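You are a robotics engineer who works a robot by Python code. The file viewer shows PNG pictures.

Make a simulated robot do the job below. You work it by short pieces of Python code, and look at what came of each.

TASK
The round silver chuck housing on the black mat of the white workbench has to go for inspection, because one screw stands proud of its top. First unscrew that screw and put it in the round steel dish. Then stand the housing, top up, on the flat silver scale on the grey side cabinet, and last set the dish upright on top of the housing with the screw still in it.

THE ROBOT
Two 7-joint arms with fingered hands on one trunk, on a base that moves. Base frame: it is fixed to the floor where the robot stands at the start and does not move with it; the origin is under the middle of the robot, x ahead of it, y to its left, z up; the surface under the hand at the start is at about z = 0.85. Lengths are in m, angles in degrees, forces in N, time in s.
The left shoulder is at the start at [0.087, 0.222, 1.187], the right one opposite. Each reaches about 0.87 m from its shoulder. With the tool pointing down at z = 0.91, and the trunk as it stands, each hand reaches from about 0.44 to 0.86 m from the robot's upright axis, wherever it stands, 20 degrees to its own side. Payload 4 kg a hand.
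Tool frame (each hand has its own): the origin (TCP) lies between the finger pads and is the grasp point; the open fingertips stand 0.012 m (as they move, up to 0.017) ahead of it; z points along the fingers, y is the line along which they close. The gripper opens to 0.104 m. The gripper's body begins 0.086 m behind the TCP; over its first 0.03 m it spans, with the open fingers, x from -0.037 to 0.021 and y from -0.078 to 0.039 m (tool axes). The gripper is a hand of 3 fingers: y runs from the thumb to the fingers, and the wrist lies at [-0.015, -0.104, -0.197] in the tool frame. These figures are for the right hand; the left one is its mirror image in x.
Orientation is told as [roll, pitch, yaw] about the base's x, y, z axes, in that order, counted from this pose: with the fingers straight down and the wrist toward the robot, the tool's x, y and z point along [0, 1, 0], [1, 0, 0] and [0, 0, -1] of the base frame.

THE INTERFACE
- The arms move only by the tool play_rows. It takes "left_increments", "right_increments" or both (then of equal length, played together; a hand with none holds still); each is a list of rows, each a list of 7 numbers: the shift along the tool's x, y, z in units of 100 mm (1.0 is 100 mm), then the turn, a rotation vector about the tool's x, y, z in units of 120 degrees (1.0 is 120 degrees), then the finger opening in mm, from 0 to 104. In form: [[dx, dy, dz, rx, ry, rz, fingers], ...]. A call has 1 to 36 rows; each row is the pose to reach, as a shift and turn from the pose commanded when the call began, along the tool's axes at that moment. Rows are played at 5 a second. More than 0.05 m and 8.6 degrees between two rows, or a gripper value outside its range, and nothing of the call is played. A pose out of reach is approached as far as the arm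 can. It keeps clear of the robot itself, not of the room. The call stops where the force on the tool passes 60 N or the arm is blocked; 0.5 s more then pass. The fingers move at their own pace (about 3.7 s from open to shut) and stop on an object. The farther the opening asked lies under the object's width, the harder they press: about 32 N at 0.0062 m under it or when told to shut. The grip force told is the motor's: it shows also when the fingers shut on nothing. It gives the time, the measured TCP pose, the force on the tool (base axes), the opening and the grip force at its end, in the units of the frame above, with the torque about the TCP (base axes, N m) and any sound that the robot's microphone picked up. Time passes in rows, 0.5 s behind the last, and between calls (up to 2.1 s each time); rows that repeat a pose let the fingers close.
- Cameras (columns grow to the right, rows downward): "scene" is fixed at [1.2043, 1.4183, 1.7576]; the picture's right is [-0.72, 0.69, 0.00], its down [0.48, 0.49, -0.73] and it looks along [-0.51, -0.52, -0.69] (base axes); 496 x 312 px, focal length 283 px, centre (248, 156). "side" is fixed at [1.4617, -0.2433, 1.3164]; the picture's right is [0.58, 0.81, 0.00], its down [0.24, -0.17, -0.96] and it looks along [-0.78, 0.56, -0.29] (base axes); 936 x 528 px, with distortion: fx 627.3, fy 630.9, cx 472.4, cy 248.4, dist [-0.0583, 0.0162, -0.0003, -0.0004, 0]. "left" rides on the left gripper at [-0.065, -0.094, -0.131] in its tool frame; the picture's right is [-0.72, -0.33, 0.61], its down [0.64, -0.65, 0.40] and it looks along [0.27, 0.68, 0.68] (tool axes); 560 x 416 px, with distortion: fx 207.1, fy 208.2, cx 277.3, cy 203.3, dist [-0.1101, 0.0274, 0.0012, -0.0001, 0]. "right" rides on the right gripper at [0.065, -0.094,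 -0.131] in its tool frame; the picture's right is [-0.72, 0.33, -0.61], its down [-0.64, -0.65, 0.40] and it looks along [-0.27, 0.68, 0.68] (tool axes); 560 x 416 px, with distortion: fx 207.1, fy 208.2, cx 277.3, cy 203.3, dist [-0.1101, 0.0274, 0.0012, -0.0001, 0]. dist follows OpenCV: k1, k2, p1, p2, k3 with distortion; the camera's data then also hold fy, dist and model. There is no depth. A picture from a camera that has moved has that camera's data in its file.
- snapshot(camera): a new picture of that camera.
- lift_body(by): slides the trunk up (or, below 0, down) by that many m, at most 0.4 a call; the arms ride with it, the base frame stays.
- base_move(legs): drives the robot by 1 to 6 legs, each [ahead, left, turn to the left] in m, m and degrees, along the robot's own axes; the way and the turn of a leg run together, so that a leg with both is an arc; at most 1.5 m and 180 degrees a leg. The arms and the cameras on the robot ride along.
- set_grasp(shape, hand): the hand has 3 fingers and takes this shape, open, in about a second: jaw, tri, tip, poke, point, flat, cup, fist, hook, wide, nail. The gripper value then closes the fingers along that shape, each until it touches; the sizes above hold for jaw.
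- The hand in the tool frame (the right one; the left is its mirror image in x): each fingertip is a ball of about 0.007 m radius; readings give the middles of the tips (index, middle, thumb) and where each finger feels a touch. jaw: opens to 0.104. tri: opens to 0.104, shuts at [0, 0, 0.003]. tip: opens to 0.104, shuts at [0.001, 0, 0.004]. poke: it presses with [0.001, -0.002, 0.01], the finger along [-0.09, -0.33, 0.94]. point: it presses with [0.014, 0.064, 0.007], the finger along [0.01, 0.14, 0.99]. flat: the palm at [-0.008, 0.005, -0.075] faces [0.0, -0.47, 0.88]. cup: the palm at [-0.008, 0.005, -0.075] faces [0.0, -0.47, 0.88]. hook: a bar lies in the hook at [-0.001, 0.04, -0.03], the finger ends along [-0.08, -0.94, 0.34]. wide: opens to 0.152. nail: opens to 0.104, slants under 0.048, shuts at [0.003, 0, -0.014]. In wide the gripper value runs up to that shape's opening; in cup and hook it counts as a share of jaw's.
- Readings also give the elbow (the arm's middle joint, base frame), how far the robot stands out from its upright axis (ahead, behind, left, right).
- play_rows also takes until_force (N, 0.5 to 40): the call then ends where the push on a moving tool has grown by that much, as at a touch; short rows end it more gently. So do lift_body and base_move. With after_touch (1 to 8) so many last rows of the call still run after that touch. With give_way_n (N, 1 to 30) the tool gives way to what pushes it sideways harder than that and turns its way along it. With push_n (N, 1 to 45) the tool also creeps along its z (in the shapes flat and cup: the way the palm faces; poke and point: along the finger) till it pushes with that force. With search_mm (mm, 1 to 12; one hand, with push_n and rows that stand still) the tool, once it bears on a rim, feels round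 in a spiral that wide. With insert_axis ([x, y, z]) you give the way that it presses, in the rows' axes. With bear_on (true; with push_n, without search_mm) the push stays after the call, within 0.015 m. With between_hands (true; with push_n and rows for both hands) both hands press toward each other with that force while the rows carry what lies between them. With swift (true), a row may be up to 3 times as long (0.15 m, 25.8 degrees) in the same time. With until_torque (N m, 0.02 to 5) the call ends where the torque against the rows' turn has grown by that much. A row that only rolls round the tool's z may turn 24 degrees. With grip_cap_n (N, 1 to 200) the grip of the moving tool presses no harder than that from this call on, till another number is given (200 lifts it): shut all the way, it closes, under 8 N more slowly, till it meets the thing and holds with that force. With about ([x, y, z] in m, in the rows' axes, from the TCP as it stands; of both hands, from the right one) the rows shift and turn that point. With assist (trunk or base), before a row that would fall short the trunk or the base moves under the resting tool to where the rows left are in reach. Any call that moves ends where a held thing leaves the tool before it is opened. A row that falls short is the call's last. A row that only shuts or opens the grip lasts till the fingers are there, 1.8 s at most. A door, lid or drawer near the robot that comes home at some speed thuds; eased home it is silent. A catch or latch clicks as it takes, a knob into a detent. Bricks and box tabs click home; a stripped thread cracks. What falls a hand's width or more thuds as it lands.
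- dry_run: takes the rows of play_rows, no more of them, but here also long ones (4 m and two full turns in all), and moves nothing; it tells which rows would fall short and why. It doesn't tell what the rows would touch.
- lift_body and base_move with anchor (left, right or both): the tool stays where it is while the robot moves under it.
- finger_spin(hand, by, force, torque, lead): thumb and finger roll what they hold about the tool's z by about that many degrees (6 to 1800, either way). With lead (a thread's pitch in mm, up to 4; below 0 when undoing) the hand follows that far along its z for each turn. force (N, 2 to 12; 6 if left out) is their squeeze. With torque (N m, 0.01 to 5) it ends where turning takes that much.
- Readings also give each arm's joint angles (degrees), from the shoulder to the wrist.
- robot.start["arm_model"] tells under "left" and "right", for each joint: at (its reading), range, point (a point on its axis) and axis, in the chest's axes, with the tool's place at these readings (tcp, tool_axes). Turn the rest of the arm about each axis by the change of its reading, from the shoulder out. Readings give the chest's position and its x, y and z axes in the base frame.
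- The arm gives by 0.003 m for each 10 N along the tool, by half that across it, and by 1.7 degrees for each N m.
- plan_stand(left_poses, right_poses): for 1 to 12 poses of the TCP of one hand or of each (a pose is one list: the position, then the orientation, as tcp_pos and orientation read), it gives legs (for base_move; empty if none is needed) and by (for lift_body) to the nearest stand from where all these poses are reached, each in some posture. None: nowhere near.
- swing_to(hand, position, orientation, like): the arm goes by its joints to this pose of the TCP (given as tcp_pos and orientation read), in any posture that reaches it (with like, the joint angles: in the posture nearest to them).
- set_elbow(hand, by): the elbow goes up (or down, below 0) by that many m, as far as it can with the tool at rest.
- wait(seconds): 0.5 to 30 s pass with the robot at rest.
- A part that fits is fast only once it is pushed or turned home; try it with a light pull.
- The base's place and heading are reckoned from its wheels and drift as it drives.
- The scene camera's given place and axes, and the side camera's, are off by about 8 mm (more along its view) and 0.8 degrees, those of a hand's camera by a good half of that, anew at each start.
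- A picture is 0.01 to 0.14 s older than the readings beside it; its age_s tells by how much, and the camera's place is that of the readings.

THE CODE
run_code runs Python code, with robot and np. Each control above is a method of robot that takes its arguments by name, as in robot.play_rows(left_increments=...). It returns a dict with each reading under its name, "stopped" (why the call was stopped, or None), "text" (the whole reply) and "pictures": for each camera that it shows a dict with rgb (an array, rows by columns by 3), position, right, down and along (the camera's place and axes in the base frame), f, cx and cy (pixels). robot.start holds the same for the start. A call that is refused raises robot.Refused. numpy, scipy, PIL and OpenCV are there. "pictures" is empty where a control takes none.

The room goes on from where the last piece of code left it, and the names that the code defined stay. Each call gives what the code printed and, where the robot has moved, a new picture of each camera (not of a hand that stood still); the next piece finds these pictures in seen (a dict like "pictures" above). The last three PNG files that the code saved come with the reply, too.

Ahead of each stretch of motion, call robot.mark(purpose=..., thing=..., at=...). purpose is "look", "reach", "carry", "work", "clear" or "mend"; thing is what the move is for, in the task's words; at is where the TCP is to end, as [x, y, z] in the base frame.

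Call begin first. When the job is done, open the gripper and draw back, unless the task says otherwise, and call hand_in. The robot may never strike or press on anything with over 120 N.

Request:
begin()

```text
The code runs in /workdir/runs/start0.
time_s: 0.0
left_tcp_pos: [0.5003, 0.2265, 1.1751]
left_orientation: [0.0, 0.1, 0.0]
left_wrist_force: [0.3, 0.8, 0.0]
left_moment: [0.02, -0.01, 0.01]
left_opening: 0.1038
left_gripper_force: 0.0
left_shape: jaw
left_fingertips: [[-0.0062, 0.0585, 0.0028], [0.0106, 0.0591, 0.0037], [-0.0001, -0.0592, 0.0019]]
left_joint angles: [57.6, 59.9, -10.3, 122.9, 68.1, -115.2, 51.7]
left_elbow: [0.3044, 0.4556, 1.1513]
right_tcp_pos: [0.4929, -0.2066, 1.0774]
right_orientation: [0.1, 0.1, -0.1]
right_wrist_force: [-0.8, -0.1, 0.6]
right_moment: [0.04, 0.01, 0.02]
right_opening: 0.1035
right_gripper_force: 0.1
right_shape: jaw
right_fingertips: [[0.0066, 0.0577, 0.0028], [-0.0111, 0.0586, 0.0043], [-0.0003, -0.0592, 0.0022]]
right_joint angles: [42.7, 49.0, -10.1, 131.7, 52.0, -115.2, 50.4]
right_elbow: [0.2898, -0.4317, 1.0548]
trunk travel left (down, up): [-0.592, 0.348]
robot x, y, heading: [-0.0006, -0.001, 0.2]
stands out: [0.576, 0.304, 0.536, 0.511]
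chest position: [0.0024, 0.0006, 1.1758]
chest axes: [[1.0, 0.0, -0.0025], [0.0, 1.0, -0.0001], [0.0025, 0.0001, 1.0]]
at 0 s; pictures: scene, right, left, side
```

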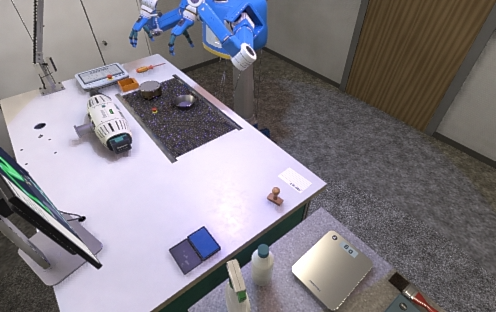

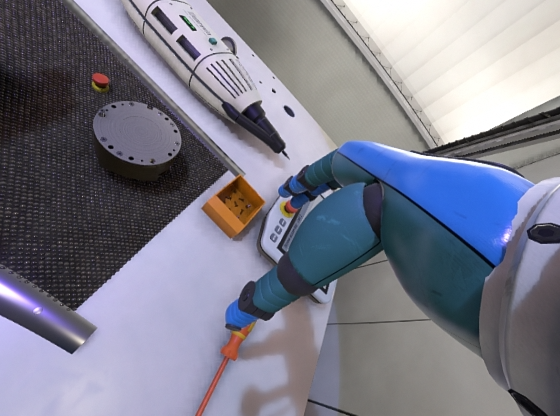

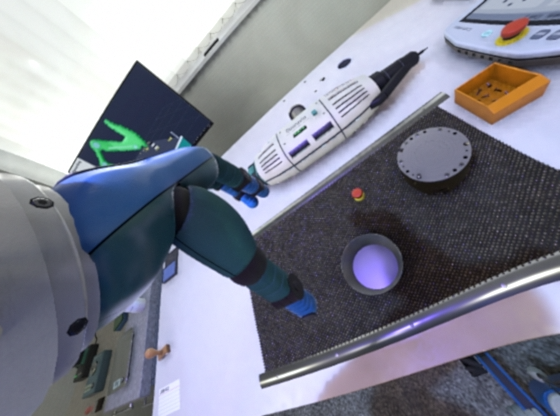

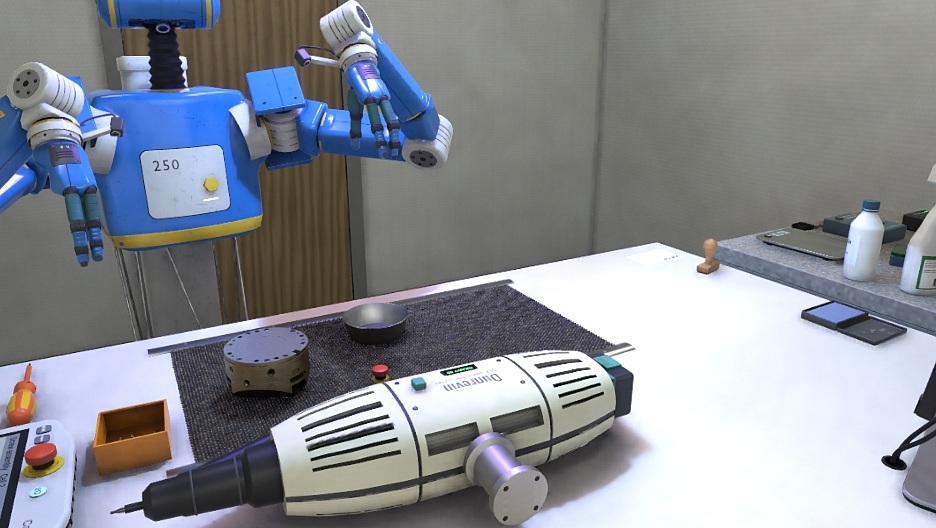

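```python
import cv2, numpy as np, json
from PIL import Image
S=robot.start
print(S.keys())
P=S['pictures']
for k,v in P.items():
    print(k,{a:(b if a!='rgb' else b.shape) for a,b in v.items()})
print(S['arm_model'])
def crop(p,x0,y0,x1,y1,s,name):
    im=p['rgb'][y0:y1,x0:x1]
    im=cv2.resize(im,None,fx=s,fy=s,interpolation=cv2.INTER_CUBIC)
    Image.fromarray(im).save(name)
crop(P['side'],200,290,430,410,5,'a.png')
crop(P['right'],70,60,210,200,7,'b.png')
crop(P['left'],380,110,490,210,8,'c.png')
```

```text
dict_keys(['stopped', 'text', 'time_s', 'left_tcp_pos', 'left_orientation', 'left_wrist_force', 'left_moment', 'left_opening', 'left_gripper_force', 'left_shape', 'left_fingertips', 'left_joint angles', 'left_elbow', 'right_tcp_pos', 'right_orientation', 'right_wrist_force', 'right_moment', 'right_opening', 'right_gripper_force', 'right_shape', 'right_fingertips', 'right_joint angles', 'right_elbow', 'trunk travel left (down, up)', 'robot x, y, heading', 'stands out', 'chest position', 'chest axes', 'pictures', 'arm_model'])
scene {'position': array([1.2043, 1.4183, 1.7576]), 'right': array([-0.7197,  0.6943,  0.    ]), 'down': array([ 0.4756,  0.493 , -0.7285]), 'along': array([-0.5058, -0.5243, -0.685 ]), 'f': 283.1, 'cx': 248.0, 'cy': 156.0, 'age_s': 0.096, 'rgb': (312, 496, 3)}
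right {'position': array([ 0.3999, -0.1388,  1.2096]), 'right': array([ 0.3265, -0.7192,  0.6133]), 'down': array([-0.6541, -0.6403, -0.4026]), 'along': array([ 0.6822, -0.2698, -0.6796]), 'f': 207.1, 'cx': 277.3, 'cy': 203.3, 'fy': 208.2, 'dist': array([-1.101e-01,  2.740e-02,  1.200e-03, -1.000e-04,  0.000e+00]), 'model': 'radial', 'age_s': 0.065, 'rgb': (416, 560, 3)}
left {'position': array([0.4053, 0.1618, 1.3067]), 'right': array([-0.3252, -0.7195, -0.6136]), 'down': array([-0.6539,  0.6398, -0.4036]), 'along': array([ 0.6831,  0.2701, -0.6786]), 'f': 207.1, 'cx': 277.3, 'cy': 203.3, 'fy': 208.2, 'dist': array([-1.101e-01,  2.740e-02,  1.200e-03, -1.000e-04,  0.000e+00]), 'model': 'radial', 'age_s': 0.087, 'rgb': (416, 560, 3)}
side {'position': array([ 1.4617, -0.2433,  1.3164]), 'right': array([0.581 , 0.8139, 0.    ]), 'down': array([ 0.2371, -0.1693, -0.9566]), 'along': array([-0.7786,  0.5558, -0.2913]), 'f': 627.3, 'cx': 472.4, 'cy': 248.4, 'fy': 630.9, 'dist': array([-0.0583,  0.0162, -0.0003, -0.0004,  0.    ]), 'model': 'radial', 'age_s': 0.066, 'rgb': (528, 936, 3)}
{'left': {'at': [57.63, 59.85, -10.29, 122.85, 68.06, -115.2, 51.67], 'range': [[-66.0, 170.0], [-23.0, 147.0], [-147.0, 147.0], [2.0, 144.0], [-164.0, 164.0], [-115.0, 115.0], [-172.0, 172.0]], 'point': [[0.0671, 0.1549, 0.001], [0.0846, 0.222, 0.0103], [0.1442, 0.2953, -0.0064], [0.3023, 0.4559, -0.0246], [0.3476, 0.3967, 0.0517], [0.3889, 0.2422, 0.1993], [0.4221, 0.2422, 0.1555]], 'axis': [[0.0007, -0.9553, -0.2956], [0.5334, -0.2497, 0.8082], [-0.6215, -0.7638, 0.1742], [0.4693, -0.5411, -0.6978], [-0.1898, 0.71, -0.6781], [-0.6245, -0.6202, -0.4746], [-0.6047, -0.0006, 0.7965]], 'slides': [False, False, False, False, False, False, False], 'tcp': [0.494, 0.2272, 0.0024], 'tool_axes': [[-0.0004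, 1.0, 0.0004], [1.0, 0.0004, 0.0036], [0.0036, 0.0004, -1.0]]}, 'right': {'at': [42.71, 48.99, -10.14, 131.68, 52.0, -115.23, 50.35], 'range': [[-66.0, 170.0], [-23.0, 147.0], [-147.0, 147.0], [2.0, 144.0], [-164.0, 164.0], [-115.0, 115.0], [-172.0, 172.0]], 'point': [[0.0671, -0.1551, 0.001], [0.0811, -0.2235, 0.0063], [0.1366, -0.2896, -0.0359], [0.2895, -0.4341, -0.1185], [0.3388, -0.3718, -0.0472], [0.3828, -0.2202, 0.1026], [0.4161, -0.2202, 0.0588]], 'axis': [[-0.0007, -0.9554, 0.2954], [-0.7333, -0.2004, -0.6498], [0.5775, -0.688, -0.4395], [-0.2242, -0.6513, 0.7249], [0.2023, 0.6965, 0.6884], [0.6131, -0.6382, 0.4655], [0.6046, -0.0002, -0.7966]], 'slides': [False, False, False, False, False, False, False], 'tcp': [0.4879, -0.2052, -0.0943], 'tool_axes': [[0.0003, 1.0, 0.0], [1.0, -0.0003, 0.0035], [0.0035, 0.0, -1.0]]}}
at 0 s; pictures: a.png, b.png, c.png
```

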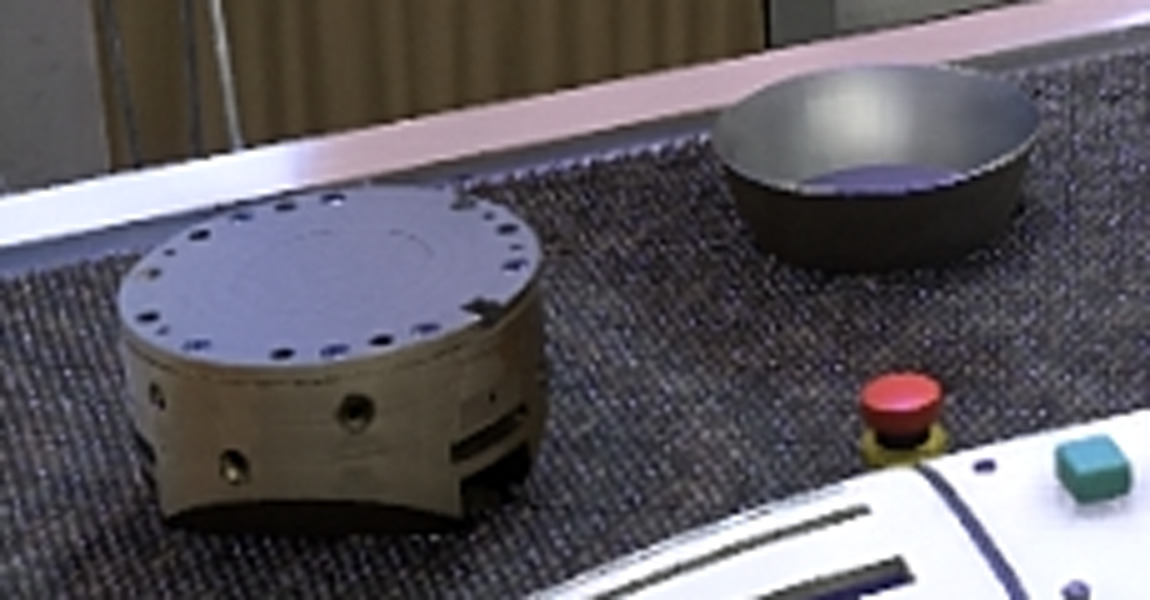

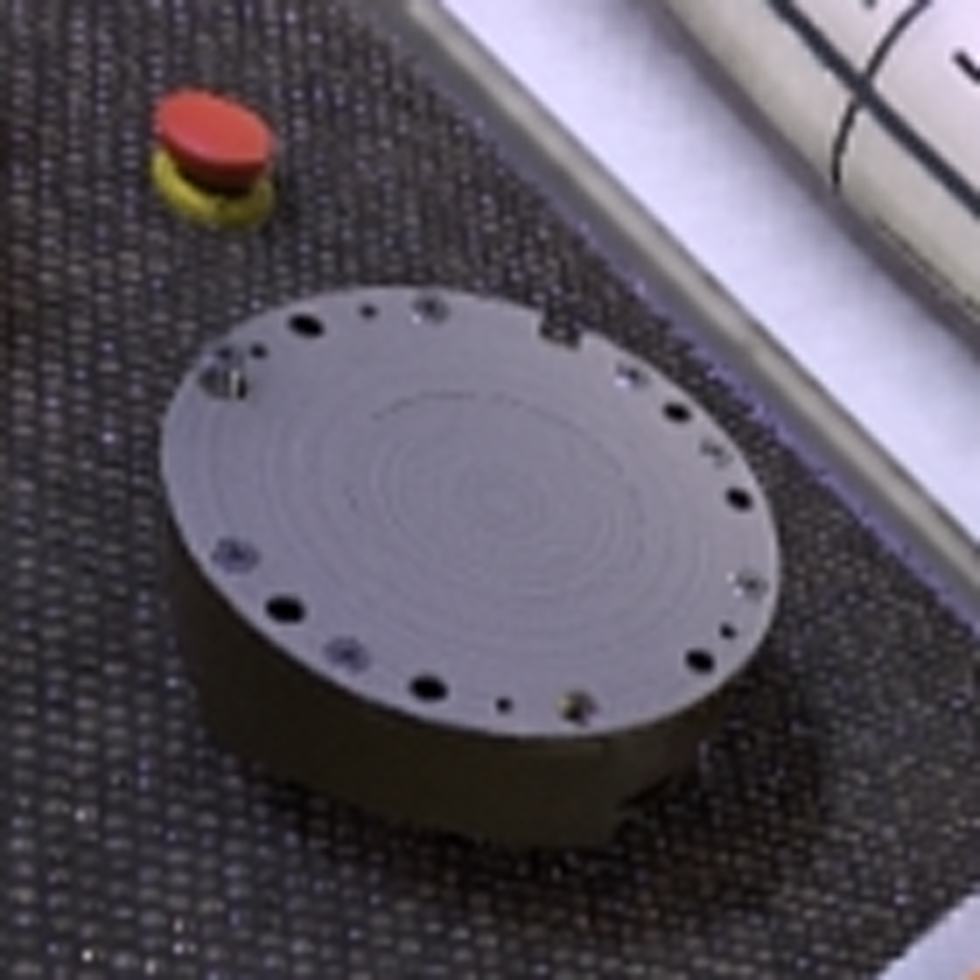

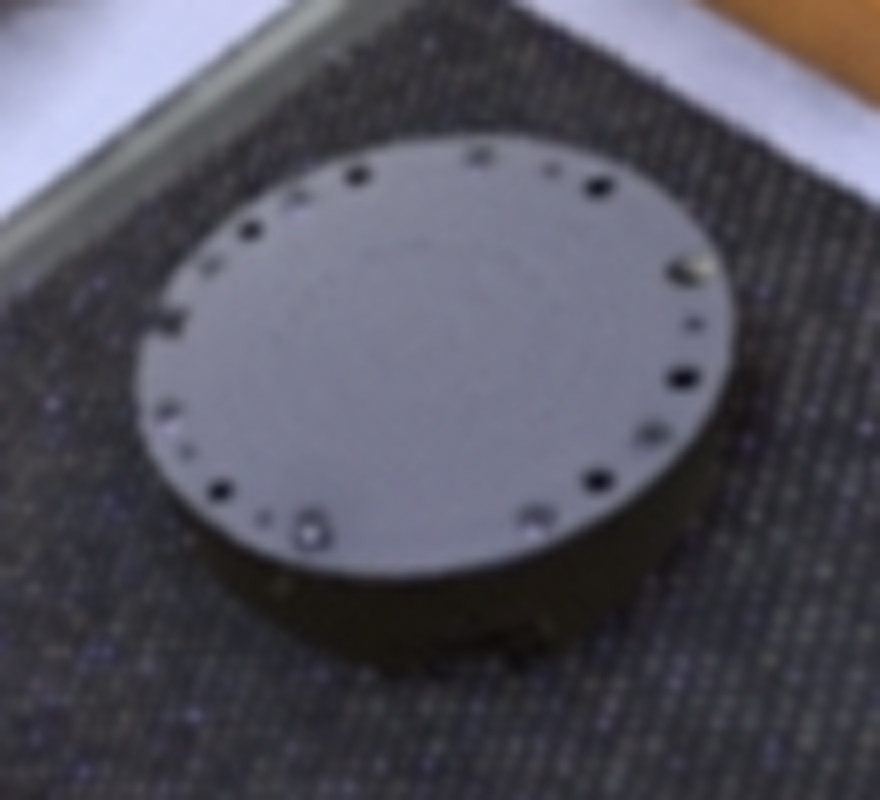

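```python
from scipy.spatial.transform import Rotation as Rot
from scipy.optimize import least_squares
def K(p): return np.array([[p['f'],0,p['cx']],[0,p.get('fy',p['f']),p['cy']],[0,0,1.]])
def D(p): return np.array(p.get('dist',np.zeros(5)),float)
def Rc(p): return np.array([p['right'],p['down'],p['along']],float)
def ray(p,u,v):
    n=cv2.undistortPointsIter(np.array([[[u,v]]],float),K(p),D(p),None,None,(3,100,1e-9))[0,0]
    d=Rc(p).T@np.array([n[0],n[1],1]); return np.array(p['position'],float),d/np.linalg.norm(d)
def proj(p,X):
    X=np.atleast_2d(np.array(X,float)); c=(X-p['position'])@Rc(p).T
    uv,_=cv2.projectPoints(c,np.zeros(3),np.zeros(3),K(p),D(p)); return uv[:,0]
def onz(p,u,v,z):
    o,d=ray(p,u,v); return o+d*(z-o[2])/d[2]
def tri(obs):
    A=np.zeros((3,3));b=np.zeros(3)
    for p,u,v in obs:
        o,d=ray(p,u,v);M=np.eye(3)-np.outer(d,d);A+=M;b+=M@o
    X=np.linalg.solve(A,b)
    return X,[np.round(proj(p,X)[0]-[u,v],1) for p,u,v in obs]
np.set_printoptions(precision=4,suppress=True)
fs=lambda x,y:(P['side'],200+(x+.5)/5-.5,290+(y+.5)/5-.5)
fr=lambda x,y:(P['right'],70+(x+.5)/7-.5,60+(y+.5)/7-.5)
fl=lambda x,y:(P['left'],380+(x+.5)/8-.5,110+(y+.5)/8-.5)
feat={'h1':[fs(507,230),fr(306,324),fl(220,490)],
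'h2':[fs(381,340),fr(677,411),fl(250,231)],
'h3':[fs(283,353),fr(739,497),fl(357,176)],
'h4':[fs(148,317),fr(700,660),fl(598,186)],
'h5':[fs(199,235),fr(428,687),fl(683,377)],
'h6':[fs(286,207),fr(285,608),fl(598,481)],
'screwtop':[fs(462,181),fr(226,358),fl(311,532)],
'red':[fs(902,388),fr(214,128),(P['left'],357.5,192)]}
for k,o in feat.items():
    print(k,*tri(o)); print('   hands only',*tri(o[1:]))
crop(P['scene'],100,50,260,170,6,'a.png')
crop(P['scene'],200,180,460,312,4,'b.png')
crop(P['side'],680,160,936,350,4,'c.png')
```

```text
h1 [0.6154 0.0492 0.9235] [array([ 2.2, -2.9]), array([6.5, 1.4]), array([1.5, 3.4])]
   hands only [0.6108 0.0505 0.9323] [array([ 3.7, -2.4]), array([2. , 2.9])]
h2 [ 0.6671 -0.0064  0.9237] [array([ 2.9, -2.6]), array([4.8, 1. ]), array([1.3, 2.9])]
   hands only [ 0.662  -0.0039  0.9314] [array([ 2.8, -2. ]), array([1.5, 2.5])]
h3 [ 0.6595 -0.0317  0.9235] [array([ 2.7, -2.4]), array([4.6, 0.8]), array([1.1, 2.8])]
   hands only [ 0.6546 -0.029   0.931 ] [array([ 2.7, -2. ]), array([1.5, 2.5])]
h4 [ 0.6156 -0.0569  0.923 ] [array([ 2.4, -1.9]), array([4.9, 0.3]), array([1.3, 3. ])]
   hands only [ 0.6116 -0.054   0.93  ] [array([ 2.9, -2.2]), array([1.9, 2.6])]
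h5 [ 0.5673 -0.0289  0.9229] [array([ 2.2, -2.1]), array([6.2, 0.3]), array([1.8, 3.4])]
   hands only [ 0.5641 -0.0264  0.9304] [array([ 3.7, -2.7]), array([2.5, 2.9])]
h6 [ 0.5609 -0.0009  0.9228] [array([ 2. , -2.3]), array([6.7, 0.5]), array([1.7, 3.6])]
   hands only [0.5576 0.001  0.9307] [array([ 4. , -2.8]), array([2.5, 3. ])]
screwtop [0.5901 0.0451 0.9304] [array([ 2.2, -2.4]), array([6. , 1.3]), array([1.7, 2.8])]
   hands only [0.5871 0.0467 0.9371] [array([ 3.4, -2.1]), array([1.8, 2.5])]
red [0.6828 0.1422 0.8722] [array([ 1., -3.]), array([6.3, 1.5]), array([0.7, 3.4])]
   hands only [0.6749 0.1401 0.8844] [array([ 3.6, -2.2]), array([1.7, 2.7])]
at 0 s; pictures: a.png, b.png, c.png
```

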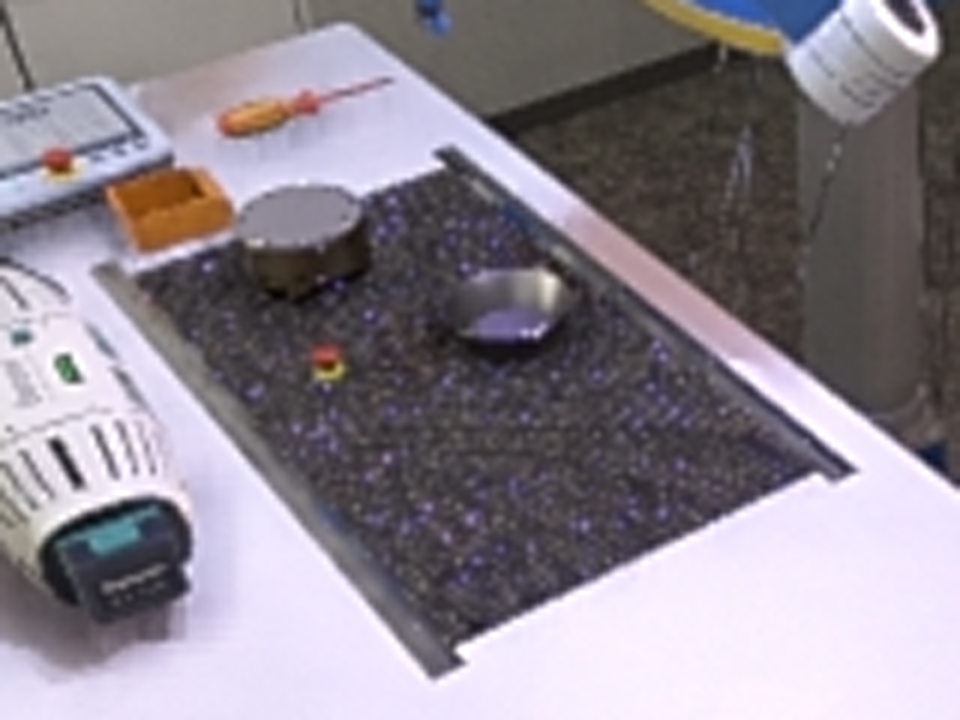

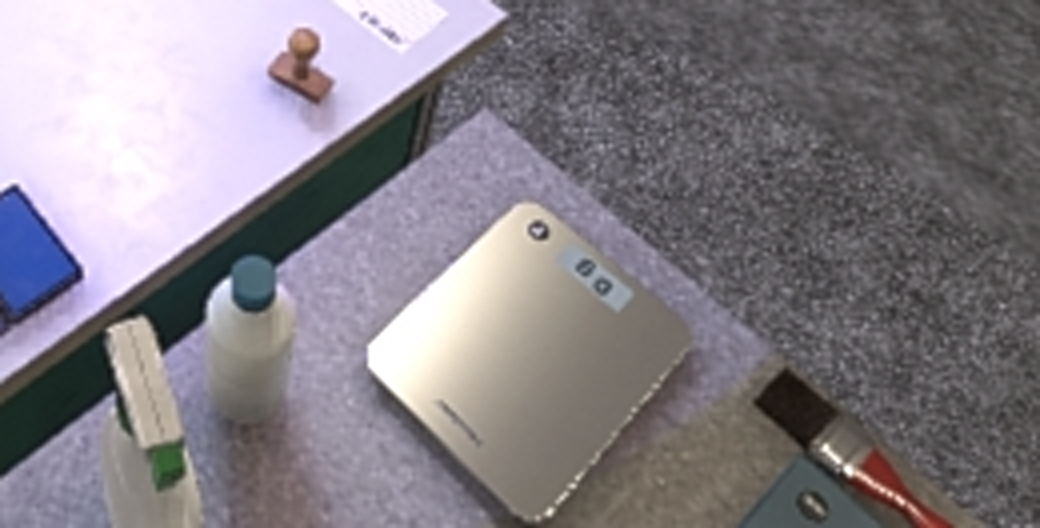

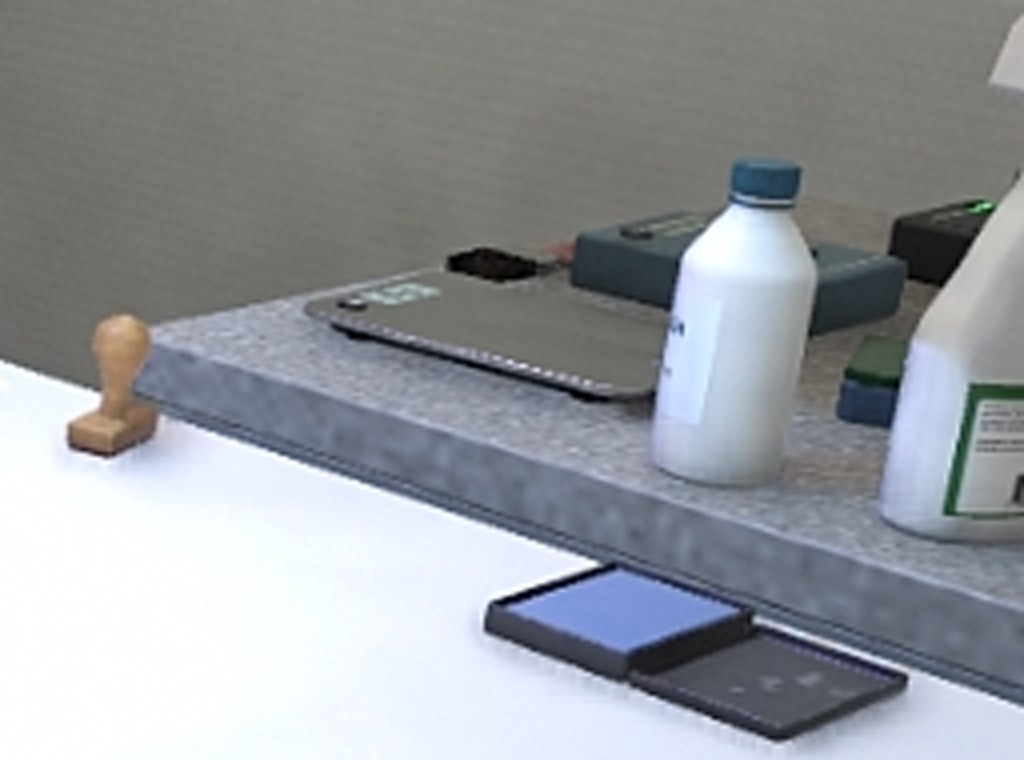

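```python
crop(P['right'],0,0,360,416,3,'a.png')
crop(P['left'],140,0,560,416,3,'b.png')
crop(P['scene'],0,0,496,312,3,'c.png')
```

```text
at 0 s; pictures: a.png, b.png, c.png
```

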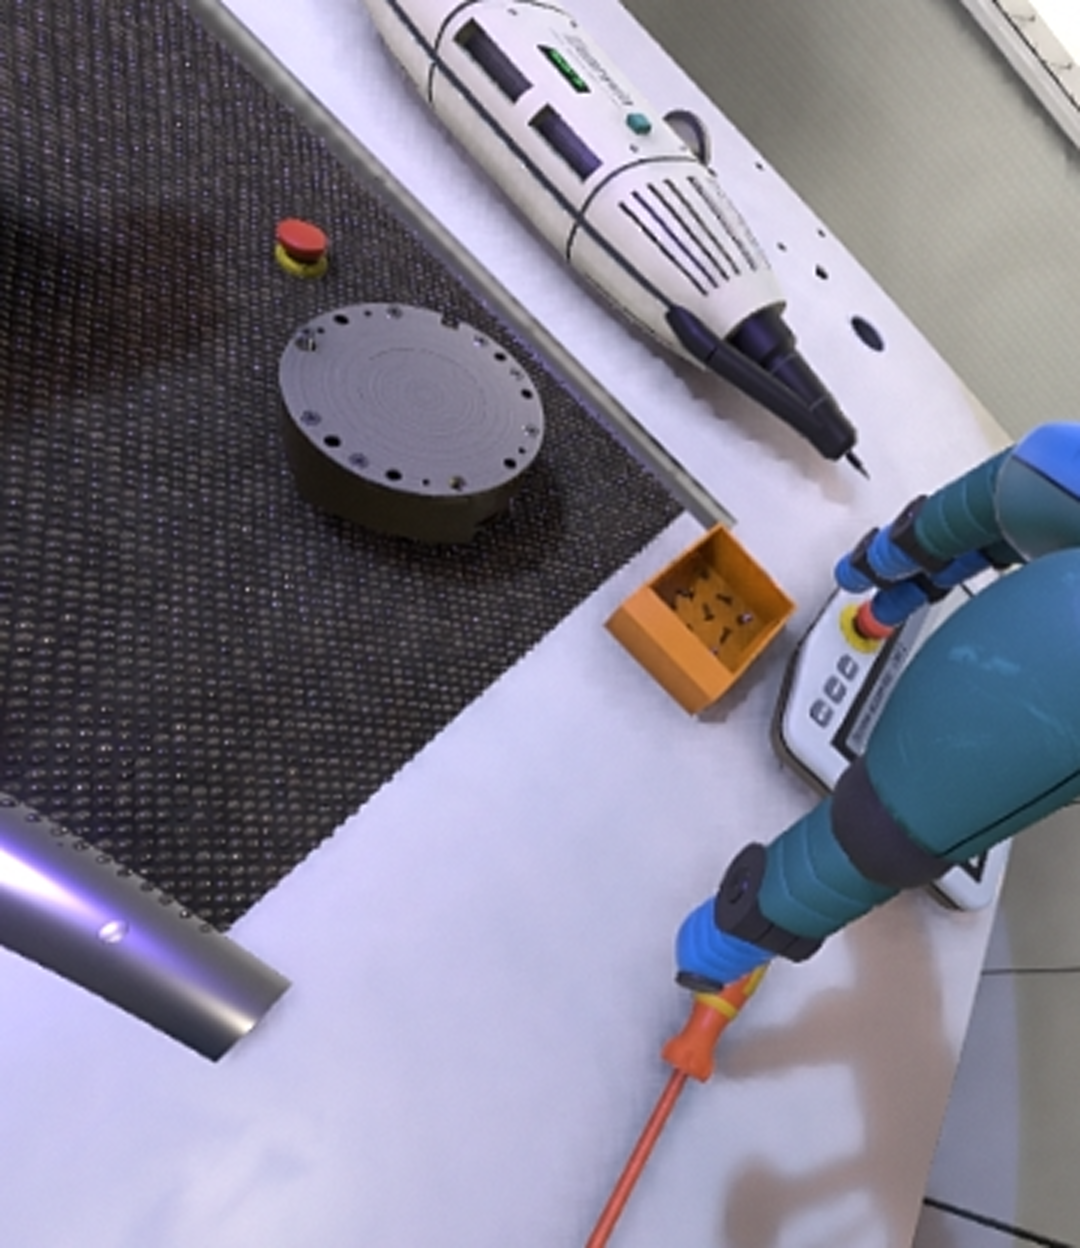

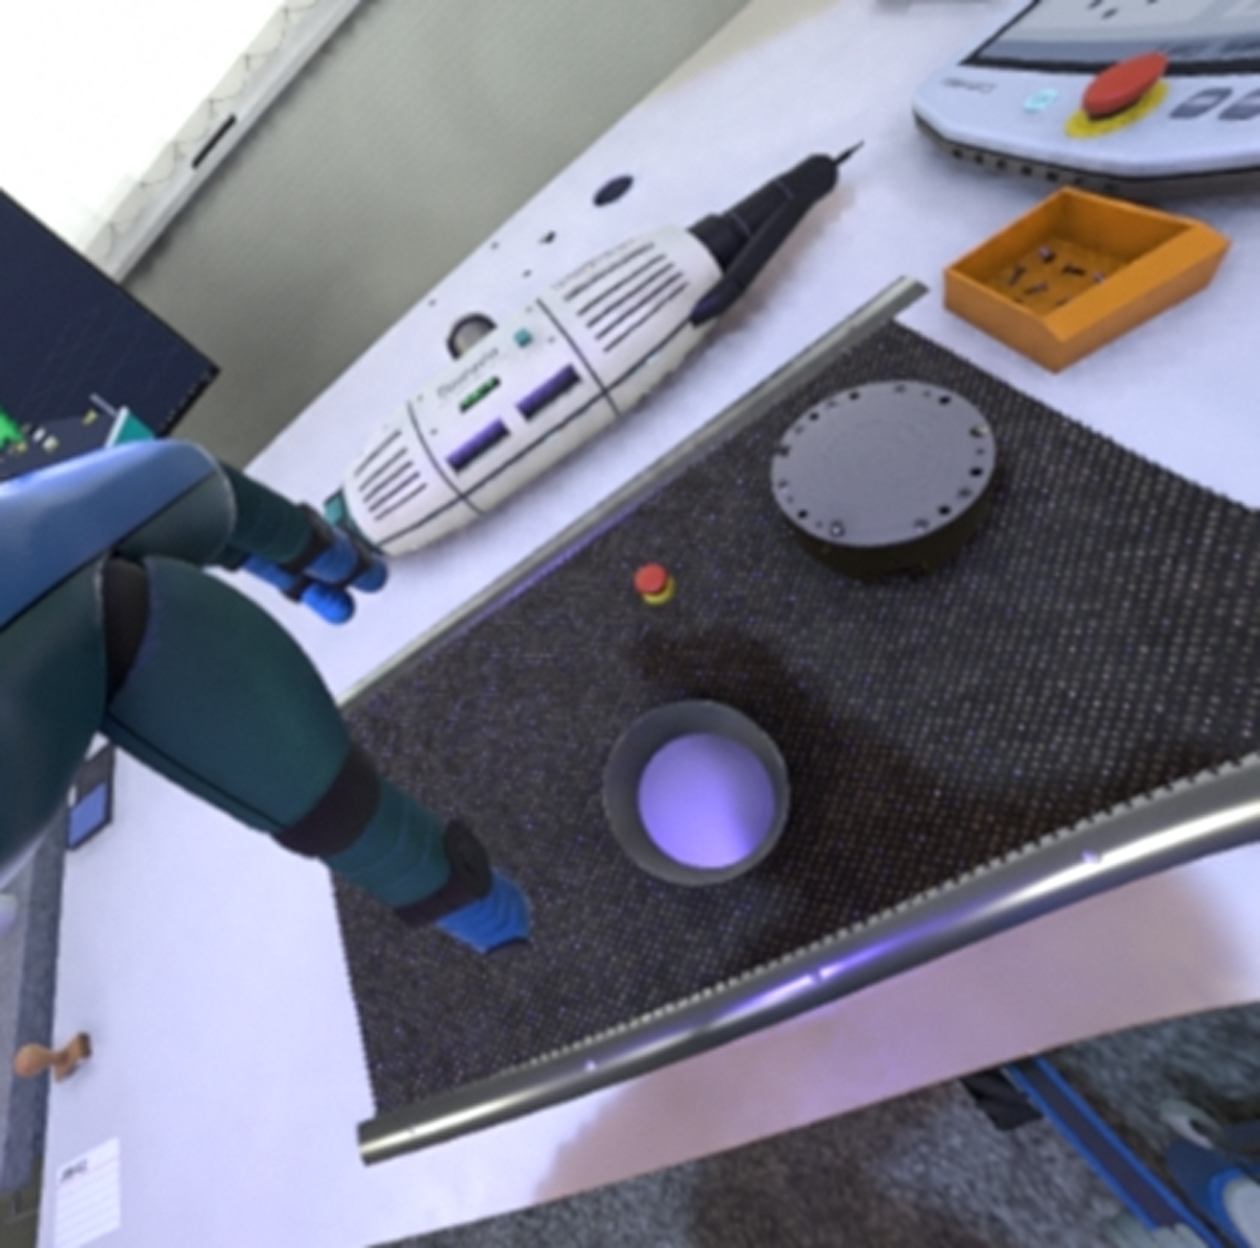

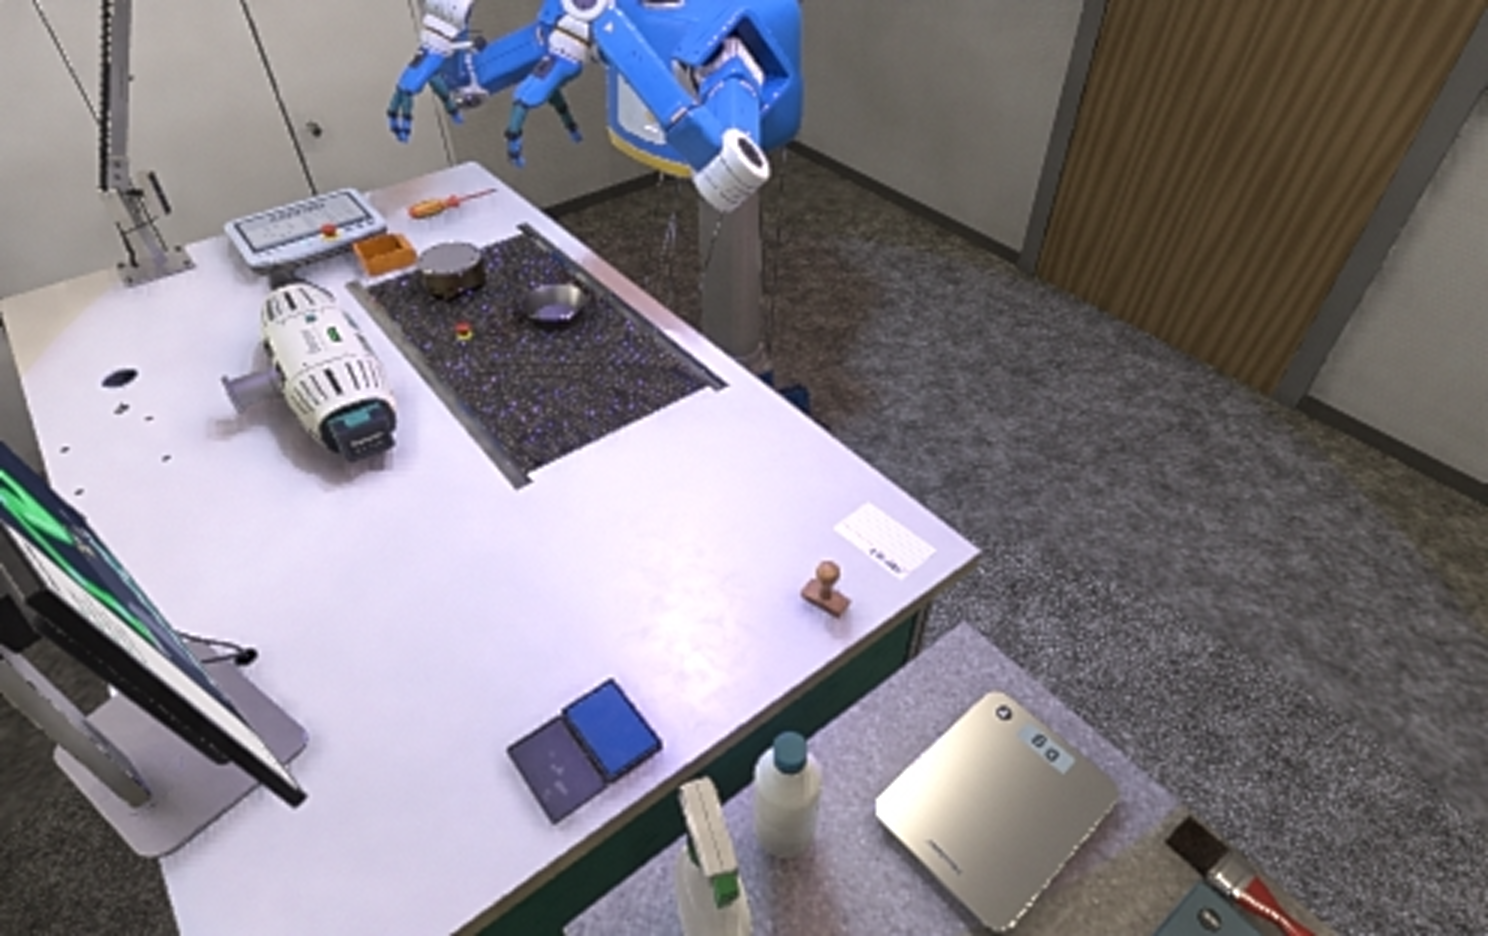

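```python
R0=np.array([[0,1,0],[1,0,0],[0,0,-1.]]).T
def Rof(o): return Rot.from_euler('xyz',o,degrees=True).as_matrix()@R0
def oof(R): return Rot.from_matrix(R@R0.T).as_euler('xyz',degrees=True)
def tips(r,h): return np.array(r[h+'_tcp_pos'])+np.array(r[h+'_fingertips'])@Rof(r[h+'_orientation']).T
def cropm(p,x0,y0,x1,y1,s,name,pts=None,rad=4):
    im=p['rgb'][y0:y1,x0:x1]
    im=cv2.resize(im,None,fx=s,fy=s,interpolation=cv2.INTER_CUBIC).copy()
    if pts is not None:
        for u,v in proj(p,pts):
            cv2.circle(im,(int(round((u-x0+.5)*s-.5)),int(round((v-y0+.5)*s-.5))),rad,(255,0,0),1)
    if name: Image.fromarray(im).save(name)
    return im
T=np.vstack([tips(S,'left'),tips(S,'right')])
cropm(P['side'],0,230,480,528,3,'a.png',T)
cropm(P['side'],330,100,760,400,3,'b.png',T)
i1=cropm(P['right'],210,160,330,350,5,None,T)
i2=cropm(P['left'],220,150,340,340,5,None,T)
Image.fromarray(np.hstack([i1,i2])).save('c.png')
```

```text
at 0 s; pictures: a.png, b.png, c.png
```

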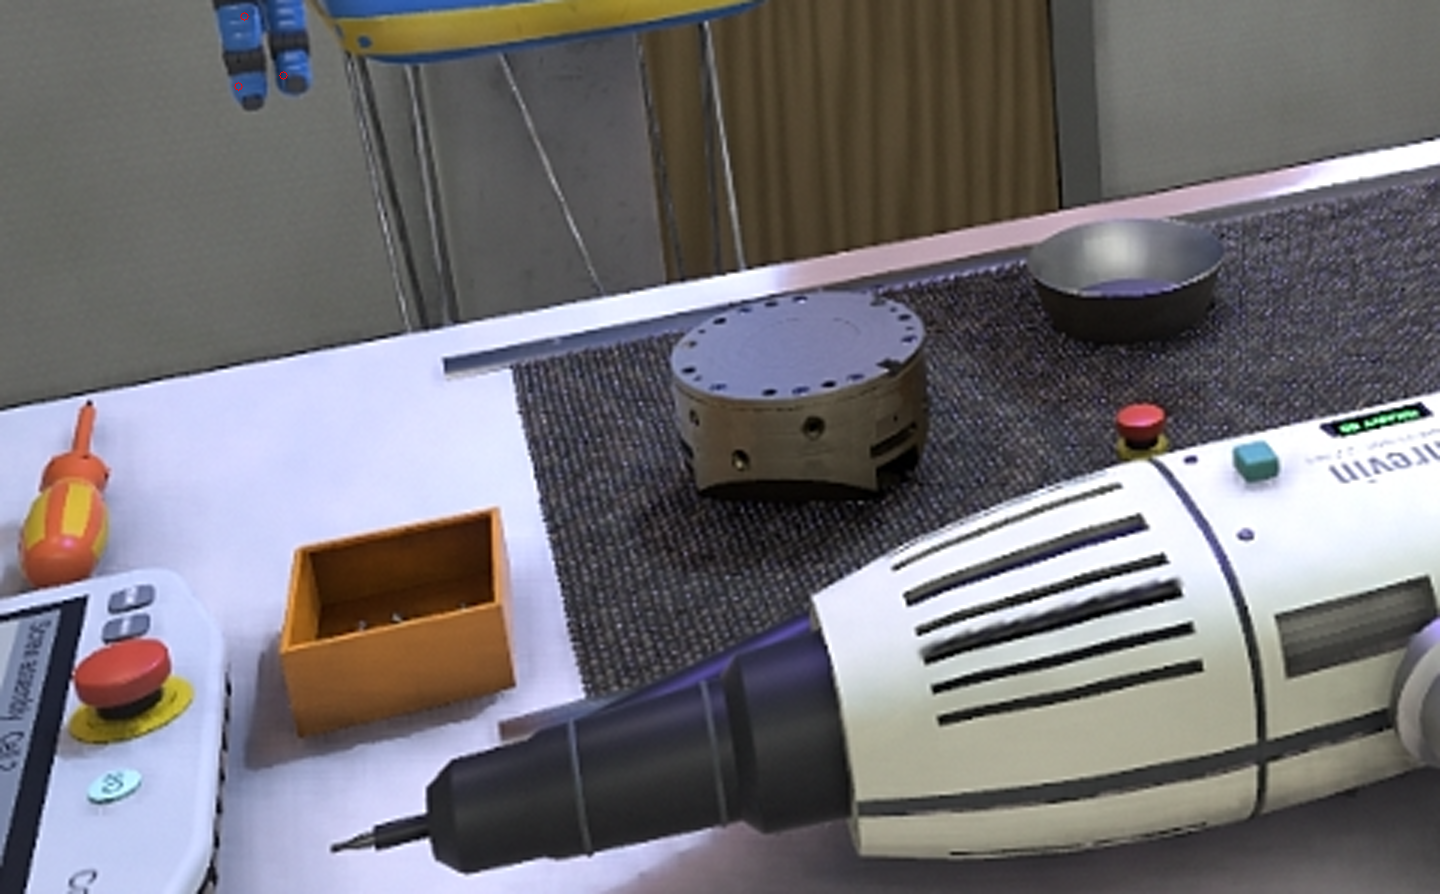

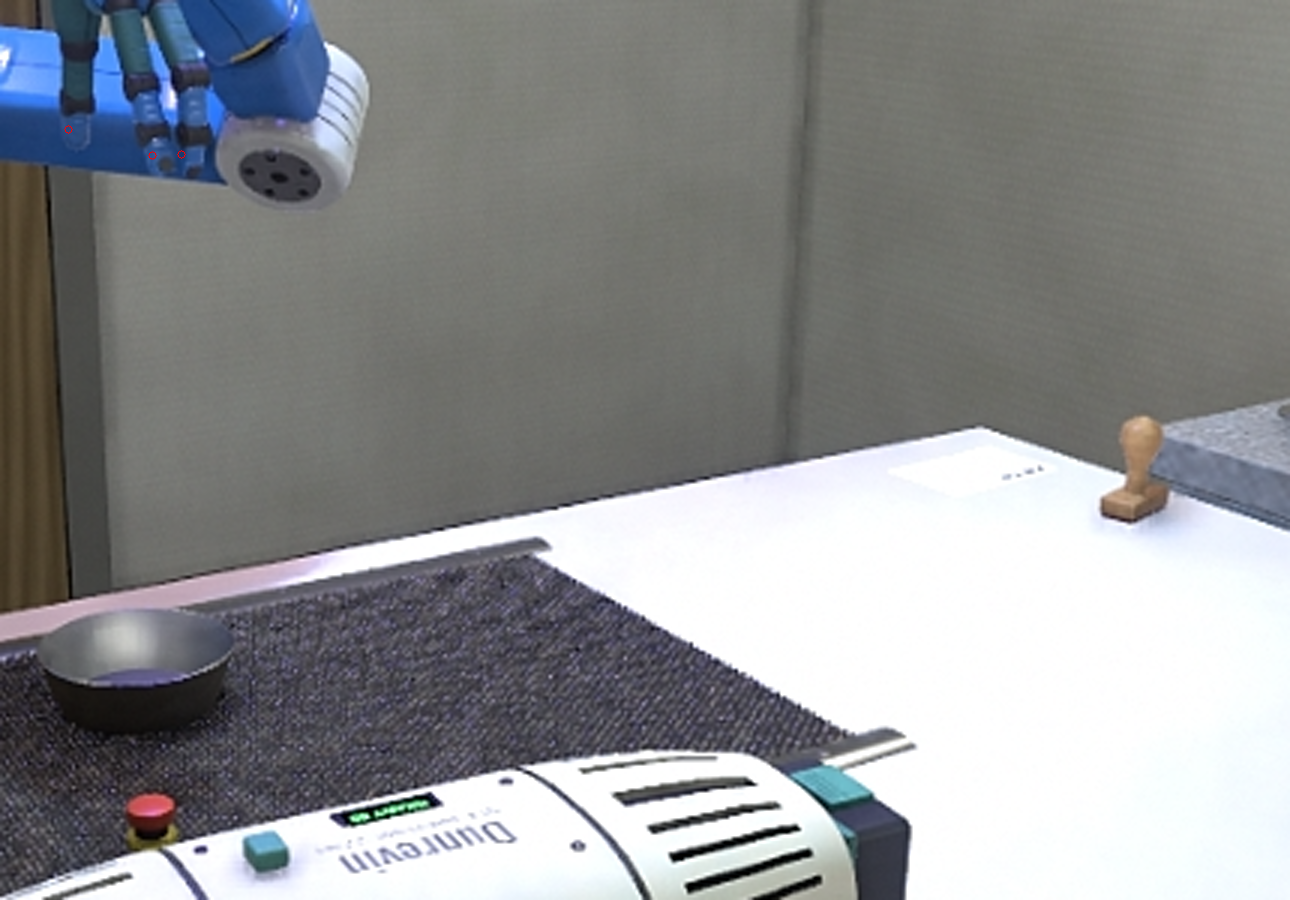

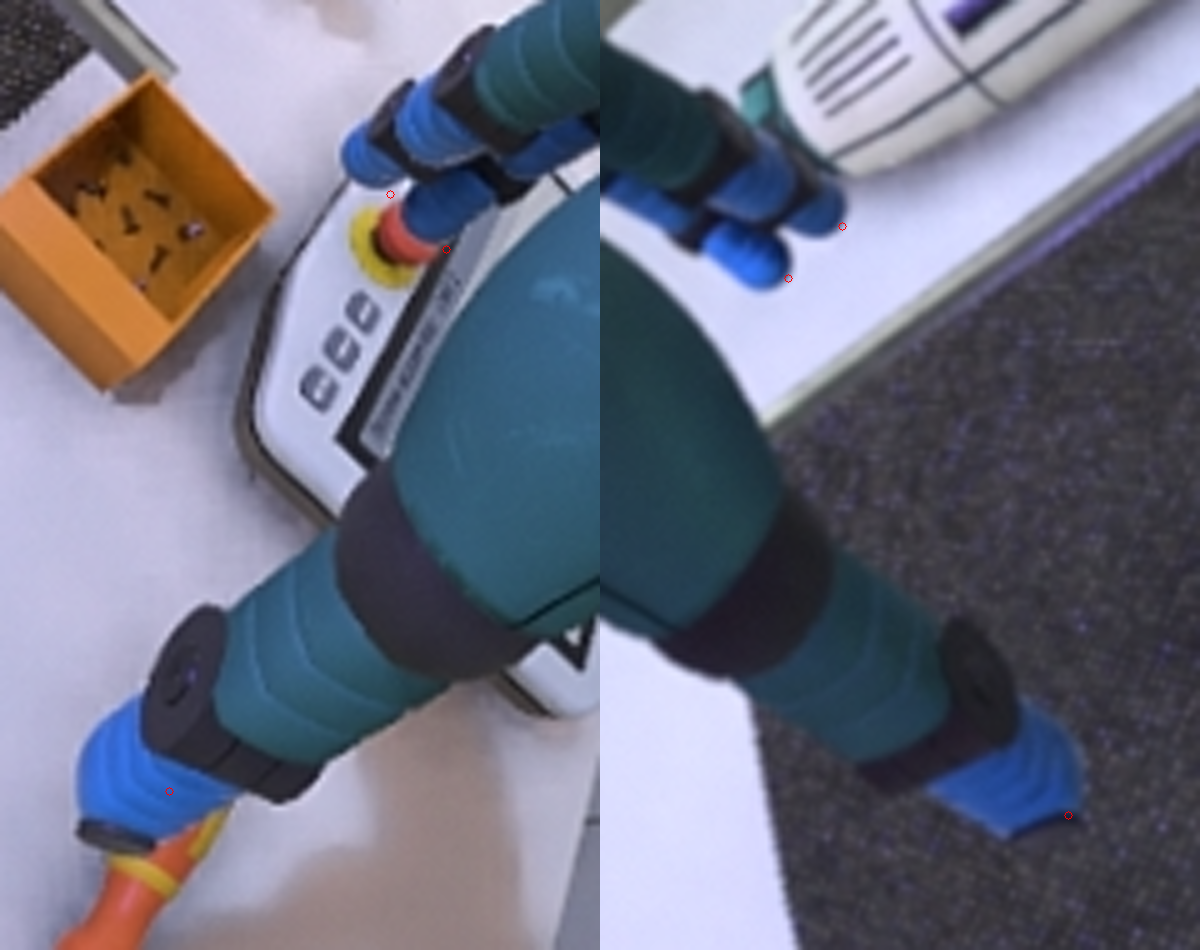

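```python
for k in P: P[k]['name']=k
def F(p,x0,y0,s): return lambda x,y:(p,x0+(x+.5)/s-.5,y0+(y+.5)/s-.5)
r3=F(P['right'],0,0,3); l3=F(P['left'],140,0,3); c3=F(P['scene'],0,0,3)
sa=F(P['side'],0,230,3); sb=F(P['side'],330,100,3); sc=F(P['side'],680,160,4)
c6=F(P['scene'],100,50,6); c4=F(P['scene'],200,180,4)
r5=F(P['right'],210,160,5); l5=F(P['left'],220-120,150,5)
feat['red']=[fs(902,388),fr(214,128),l3(651,577),c6(325,352)]
feat.update({
'bit':[sa(332,849),r3(868,477),l3(862,143)],
'teal':[sa(1256,455),r3(641,121),l3(522,335),c6(20,335)],
'boxA':[sa(499,606),r3(720,524),l3(946,268),c6(137,222)],
'boxB':[sa(281,651),r3(795,606),l3(1066,188),c6(106,187)],
'railA':[sa(445,378),r3(291,986),c6(433,153)],
'railB':[sa(442,361),r3(217,1062),c6(452,146)],
'railC':[sb(552,548),l3(358,1124),c6(834,481)],
'railD':[l3(366,1165),c6(859,471)],
'railE':[sb(916,746),c6(435,680)],
'railF':[sa(500,742),r3(737,522),l3(906,276),c6(92,268)],
'hole':[r3(868,333),l3(613,190),c3(120,377)],
'hole2':[r3(821,271),l3(548,237),c3(122,408)],
'hole3':[r3(781,246),l3(527,273),c3(149,418)],
'hole4':[r3(821,233),l3(494,245),c3(65,449)],
'hole5':[r3(759,166),l3(432,302),c3(79,491)],
'stamp':[sc(122,341),l3(31,1061),c4(304,43)],
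'tcorner':[sb(982,427),c3(981,551)],
'cap':[sc(767,165),c4(254,274)],
'sbtn':[sc(351,302),c4(538,231)],
'power':[sa(114,785),l3(1041,100)],
'estop':[sa(122,660),l3(1129,80),c6(57,155)],
})
TL=tips(S,'left');TR=tips(S,'right')
known=[(TR[0],r5(374,153),1),(TR[1],r5(437,207),1),(TR[2],r5(127,790),1.2),
(TL[0],l5(813,203),1),(TL[1],l5(756,257),1),(TL[2],l5(1036,775),1.2),
(TR[0],sa(293,80),1),(TR[1],sa(250,93),1),(TL[2],sb(77,136),1),(TL[0],sb(162,160),1),(TL[1],sb(192,161),1)]
names=['scene','side','left','right']
CORR={n:np.zeros(6) for n in names}
def cc(p,c=None):
    c=CORR[p['name']] if c is None else c
    R=Rc(p); q=dict(p); q['position']=np.array(p['position'])+R.T@c[:3]
    R2=Rot.from_rotvec(c[3:]).as_matrix()@R
    q['right'],q['down'],q['along']=R2; return q
table=['hole','hole2','hole3','hole4','hole5','tcorner']
tops=['h1','h2','h3','h4','h5','h6']
def bundle(verbose=True):
    keys=list(feat)
    x0=np.concatenate([CORR[n] for n in names]+[tri([(cc(p),u,v) for p,u,v in feat[k]])[0] for k in keys])
    def res(x):
        C={n:x[6*i:6*i+6] for i,n in enumerate(names)}; X=dict(zip(keys,x[24:].reshape(-1,3)))
        r=[];cache={}
        def g(p):
            if id(p) not in cache: cache[id(p)]=cc(p,C[p['name']])
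            return cache[id(p)]
        for n in names:
            sp,sr=(.006,np.radians(.6)) if n in('scene','side') else (.004,np.radians(.35))
            r+=list(C[n][:3]/sp)+list(C[n][3:]/sr)
        for k in keys:
            for p,u,v in feat[k]: r+=list((proj(g(p),X[k])[0]-[u,v])/(.25 if k in tops else .5))
        for Xk,(p,u,v),s in known: r+=list((proj(g(p),Xk)[0]-[u,v])/s)
        for grp,s in((table,.0005),(tops,.0002)):
            z=np.array([X[k][2] for k in grp]); r+=list((z-z.mean())/s)
        return np.array(r)
    o=least_squares(res,x0,loss='soft_l1',f_scale=2,x_scale=.01)
    for i,n in enumerate(names): CORR[n]=o.x[6*i:6*i+6]; print(n,CORR[n][:3],np.degrees(CORR[n][3:]))
    X=dict(zip(keys,o.x[24:].reshape(-1,3)))
    if verbose:
        for k in keys: print(k,X[k],[np.round(proj(cc(p),X[k])[0]-[u,v],1).tolist() for p,u,v in feat[k]])
        for Xk,(p,u,v),s in known: print(p['name'],np.round(proj(cc(p),Xk)[0]-[u,v],1))
    cov=np.linalg.inv(o.jac.T@o.jac); print('sd h1',np.sqrt(np.diag(cov))[24:27])
    return X
X=bundle()
```

```text
scene [-0.0017  0.0008 -0.0001] [ 0.8506 -0.0825  0.0348]
side [0.0021 0.0011 0.001 ] [-0.2476  0.3571  0.0209]
left [ 0.0041  0.0023 -0.0035] [ 0.5156 -0.5395 -0.0539]
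right [0.0038 0.0066 0.0091] [ 0.0852  0.0142 -0.5815]
h1 [0.6117 0.0433 0.9223] [[0.1, -0.1], [0.1, 0.1], [0.0, 0.0]]
h2 [ 0.6625 -0.0122  0.9223] [[0.1, 0.0], [-0.0, -0.0], [0.1, -0.0]]
h3 [ 0.6547 -0.0374  0.9223] [[-0.0, 0.0], [-0.0, -0.1], [0.0, 0.0]]
h4 [ 0.6106 -0.0625  0.9223] [[-0.1, 0.0], [0.0, -0.1], [0.0, 0.1]]
h5 [ 0.563  -0.0346  0.9223] [[0.1, 0.0], [0.1, 0.0], [0.1, 0.0]]
h6 [ 0.5569 -0.0068  0.9222] [[-0.0, -0.1], [-0.0, -0.0], [-0.0, -0.1]]
screwtop [0.587  0.0388 0.9295] [[0.0, 0.4], [-0.6, -0.1], [0.1, -1.2]]
red [0.68   0.1371 0.8707] [[-0.4, 0.2], [0.0, -0.3], [-0.2, 0.2], [0.0, 0.2]]
bit [ 0.8573 -0.2438  0.9022] [[0.2, 0.0], [0.3, 0.2], [0.1, -0.1]]
teal [0.9033 0.0766 0.9657] [[-0.1, 0.1], [-0.1, -0.1], [-0.1, 0.0], [-0.2, -0.1]]
boxA [ 0.7104 -0.1693  0.8871] [[-0.2, -0.2], [-0.1, 0.0], [-0.1, 0.4], [-1.0, 0.1]]
boxB [ 0.6975 -0.2471  0.8877] [[0.1, -0.1], [0.4, 0.3], [-0.2, 0.1], [0.2, 0.2]]
railA [ 0.3881 -0.1456  0.8506] [[-0.1, 0.0], [-0.1, -0.0], [-0.3, 0.1]]
railB [ 0.3598 -0.143   0.8491] [[0.0, -0.1], [0.1, 0.0], [0.5, 0.1]]
railC [0.458  0.5761 0.851 ] [[-0.0, -0.2], [0.1, -0.0], [-0.0, 0.3]]
railD [0.4307 0.5789 0.8505] [[0.0, -0.0], [0.1, -0.1]]
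railE [0.8313 0.5404 0.8489] [[-0.0, -0.0], [-0.1, 0.2]]
railF [ 0.7559 -0.181   0.8543] [[0.5, 0.2], [-0.1, 0.1], [0.5, -0.7], [0.1, -0.7]]
hole [ 1.1726 -0.1669  0.8494] [[-0.0, 0.0], [-0.1, -0.1], [0.1, 0.1]]
hole2 [ 1.1978 -0.0731  0.8496] [[-0.1, 0.6], [0.0, 0.4], [-0.2, 0.3]]
hole3 [ 1.1721 -0.019   0.8493] [[0.1, 0.0], [-0.1, 0.0], [0.0, -0.2]]
hole4 [ 1.2921 -0.0306  0.8493] [[-0.0, -0.3], [0.1, -0.1], [-0.0, -0.2]]
hole5 [1.3031 0.0882 0.8493] [[0.2, -0.2], [-0.0, -0.0], [0.1, -0.1]]
stamp [0.6533 0.9986 0.9101] [[-0.0, 0.1], [-0.1, 0.0], [-0.1, 0.1]]
tcorner [0.431  1.0917 0.8494] [[0.0, -0.1], [-0.0, -0.0]]
cap [0.9119 1.1737 1.0384] [[-0.1, -0.1], [-0.1, 0.2]]
sbtn [0.6453 1.2623 0.8886] [[0.3, 0.3], [0.2, -0.5]]
power [ 0.7673 -0.304   0.8945] [[-0.1, -0.1], [-0.1, 0.2]]
estop [ 0.7152 -0.297   0.9124] [[-0.2, -0.1], [-0.2, 0.1], [0.5, -0.1]]
right [-0.3  0.8]
right [-1.1  1.6]
right [ 1.1 -2.1]
left [0.  0.7]
left [0.8 0.3]
left [-2.4  0. ]
side [-0.2 -0.1]
side [-0.8 -0.8]
side [-0.1 -0.2]
side [-0.5  0.4]
side [-1.  -0.2]
sd h1 [0.0009 0.0006 0.0008]
at 0 s; pictures: none, as the robot has not moved
```

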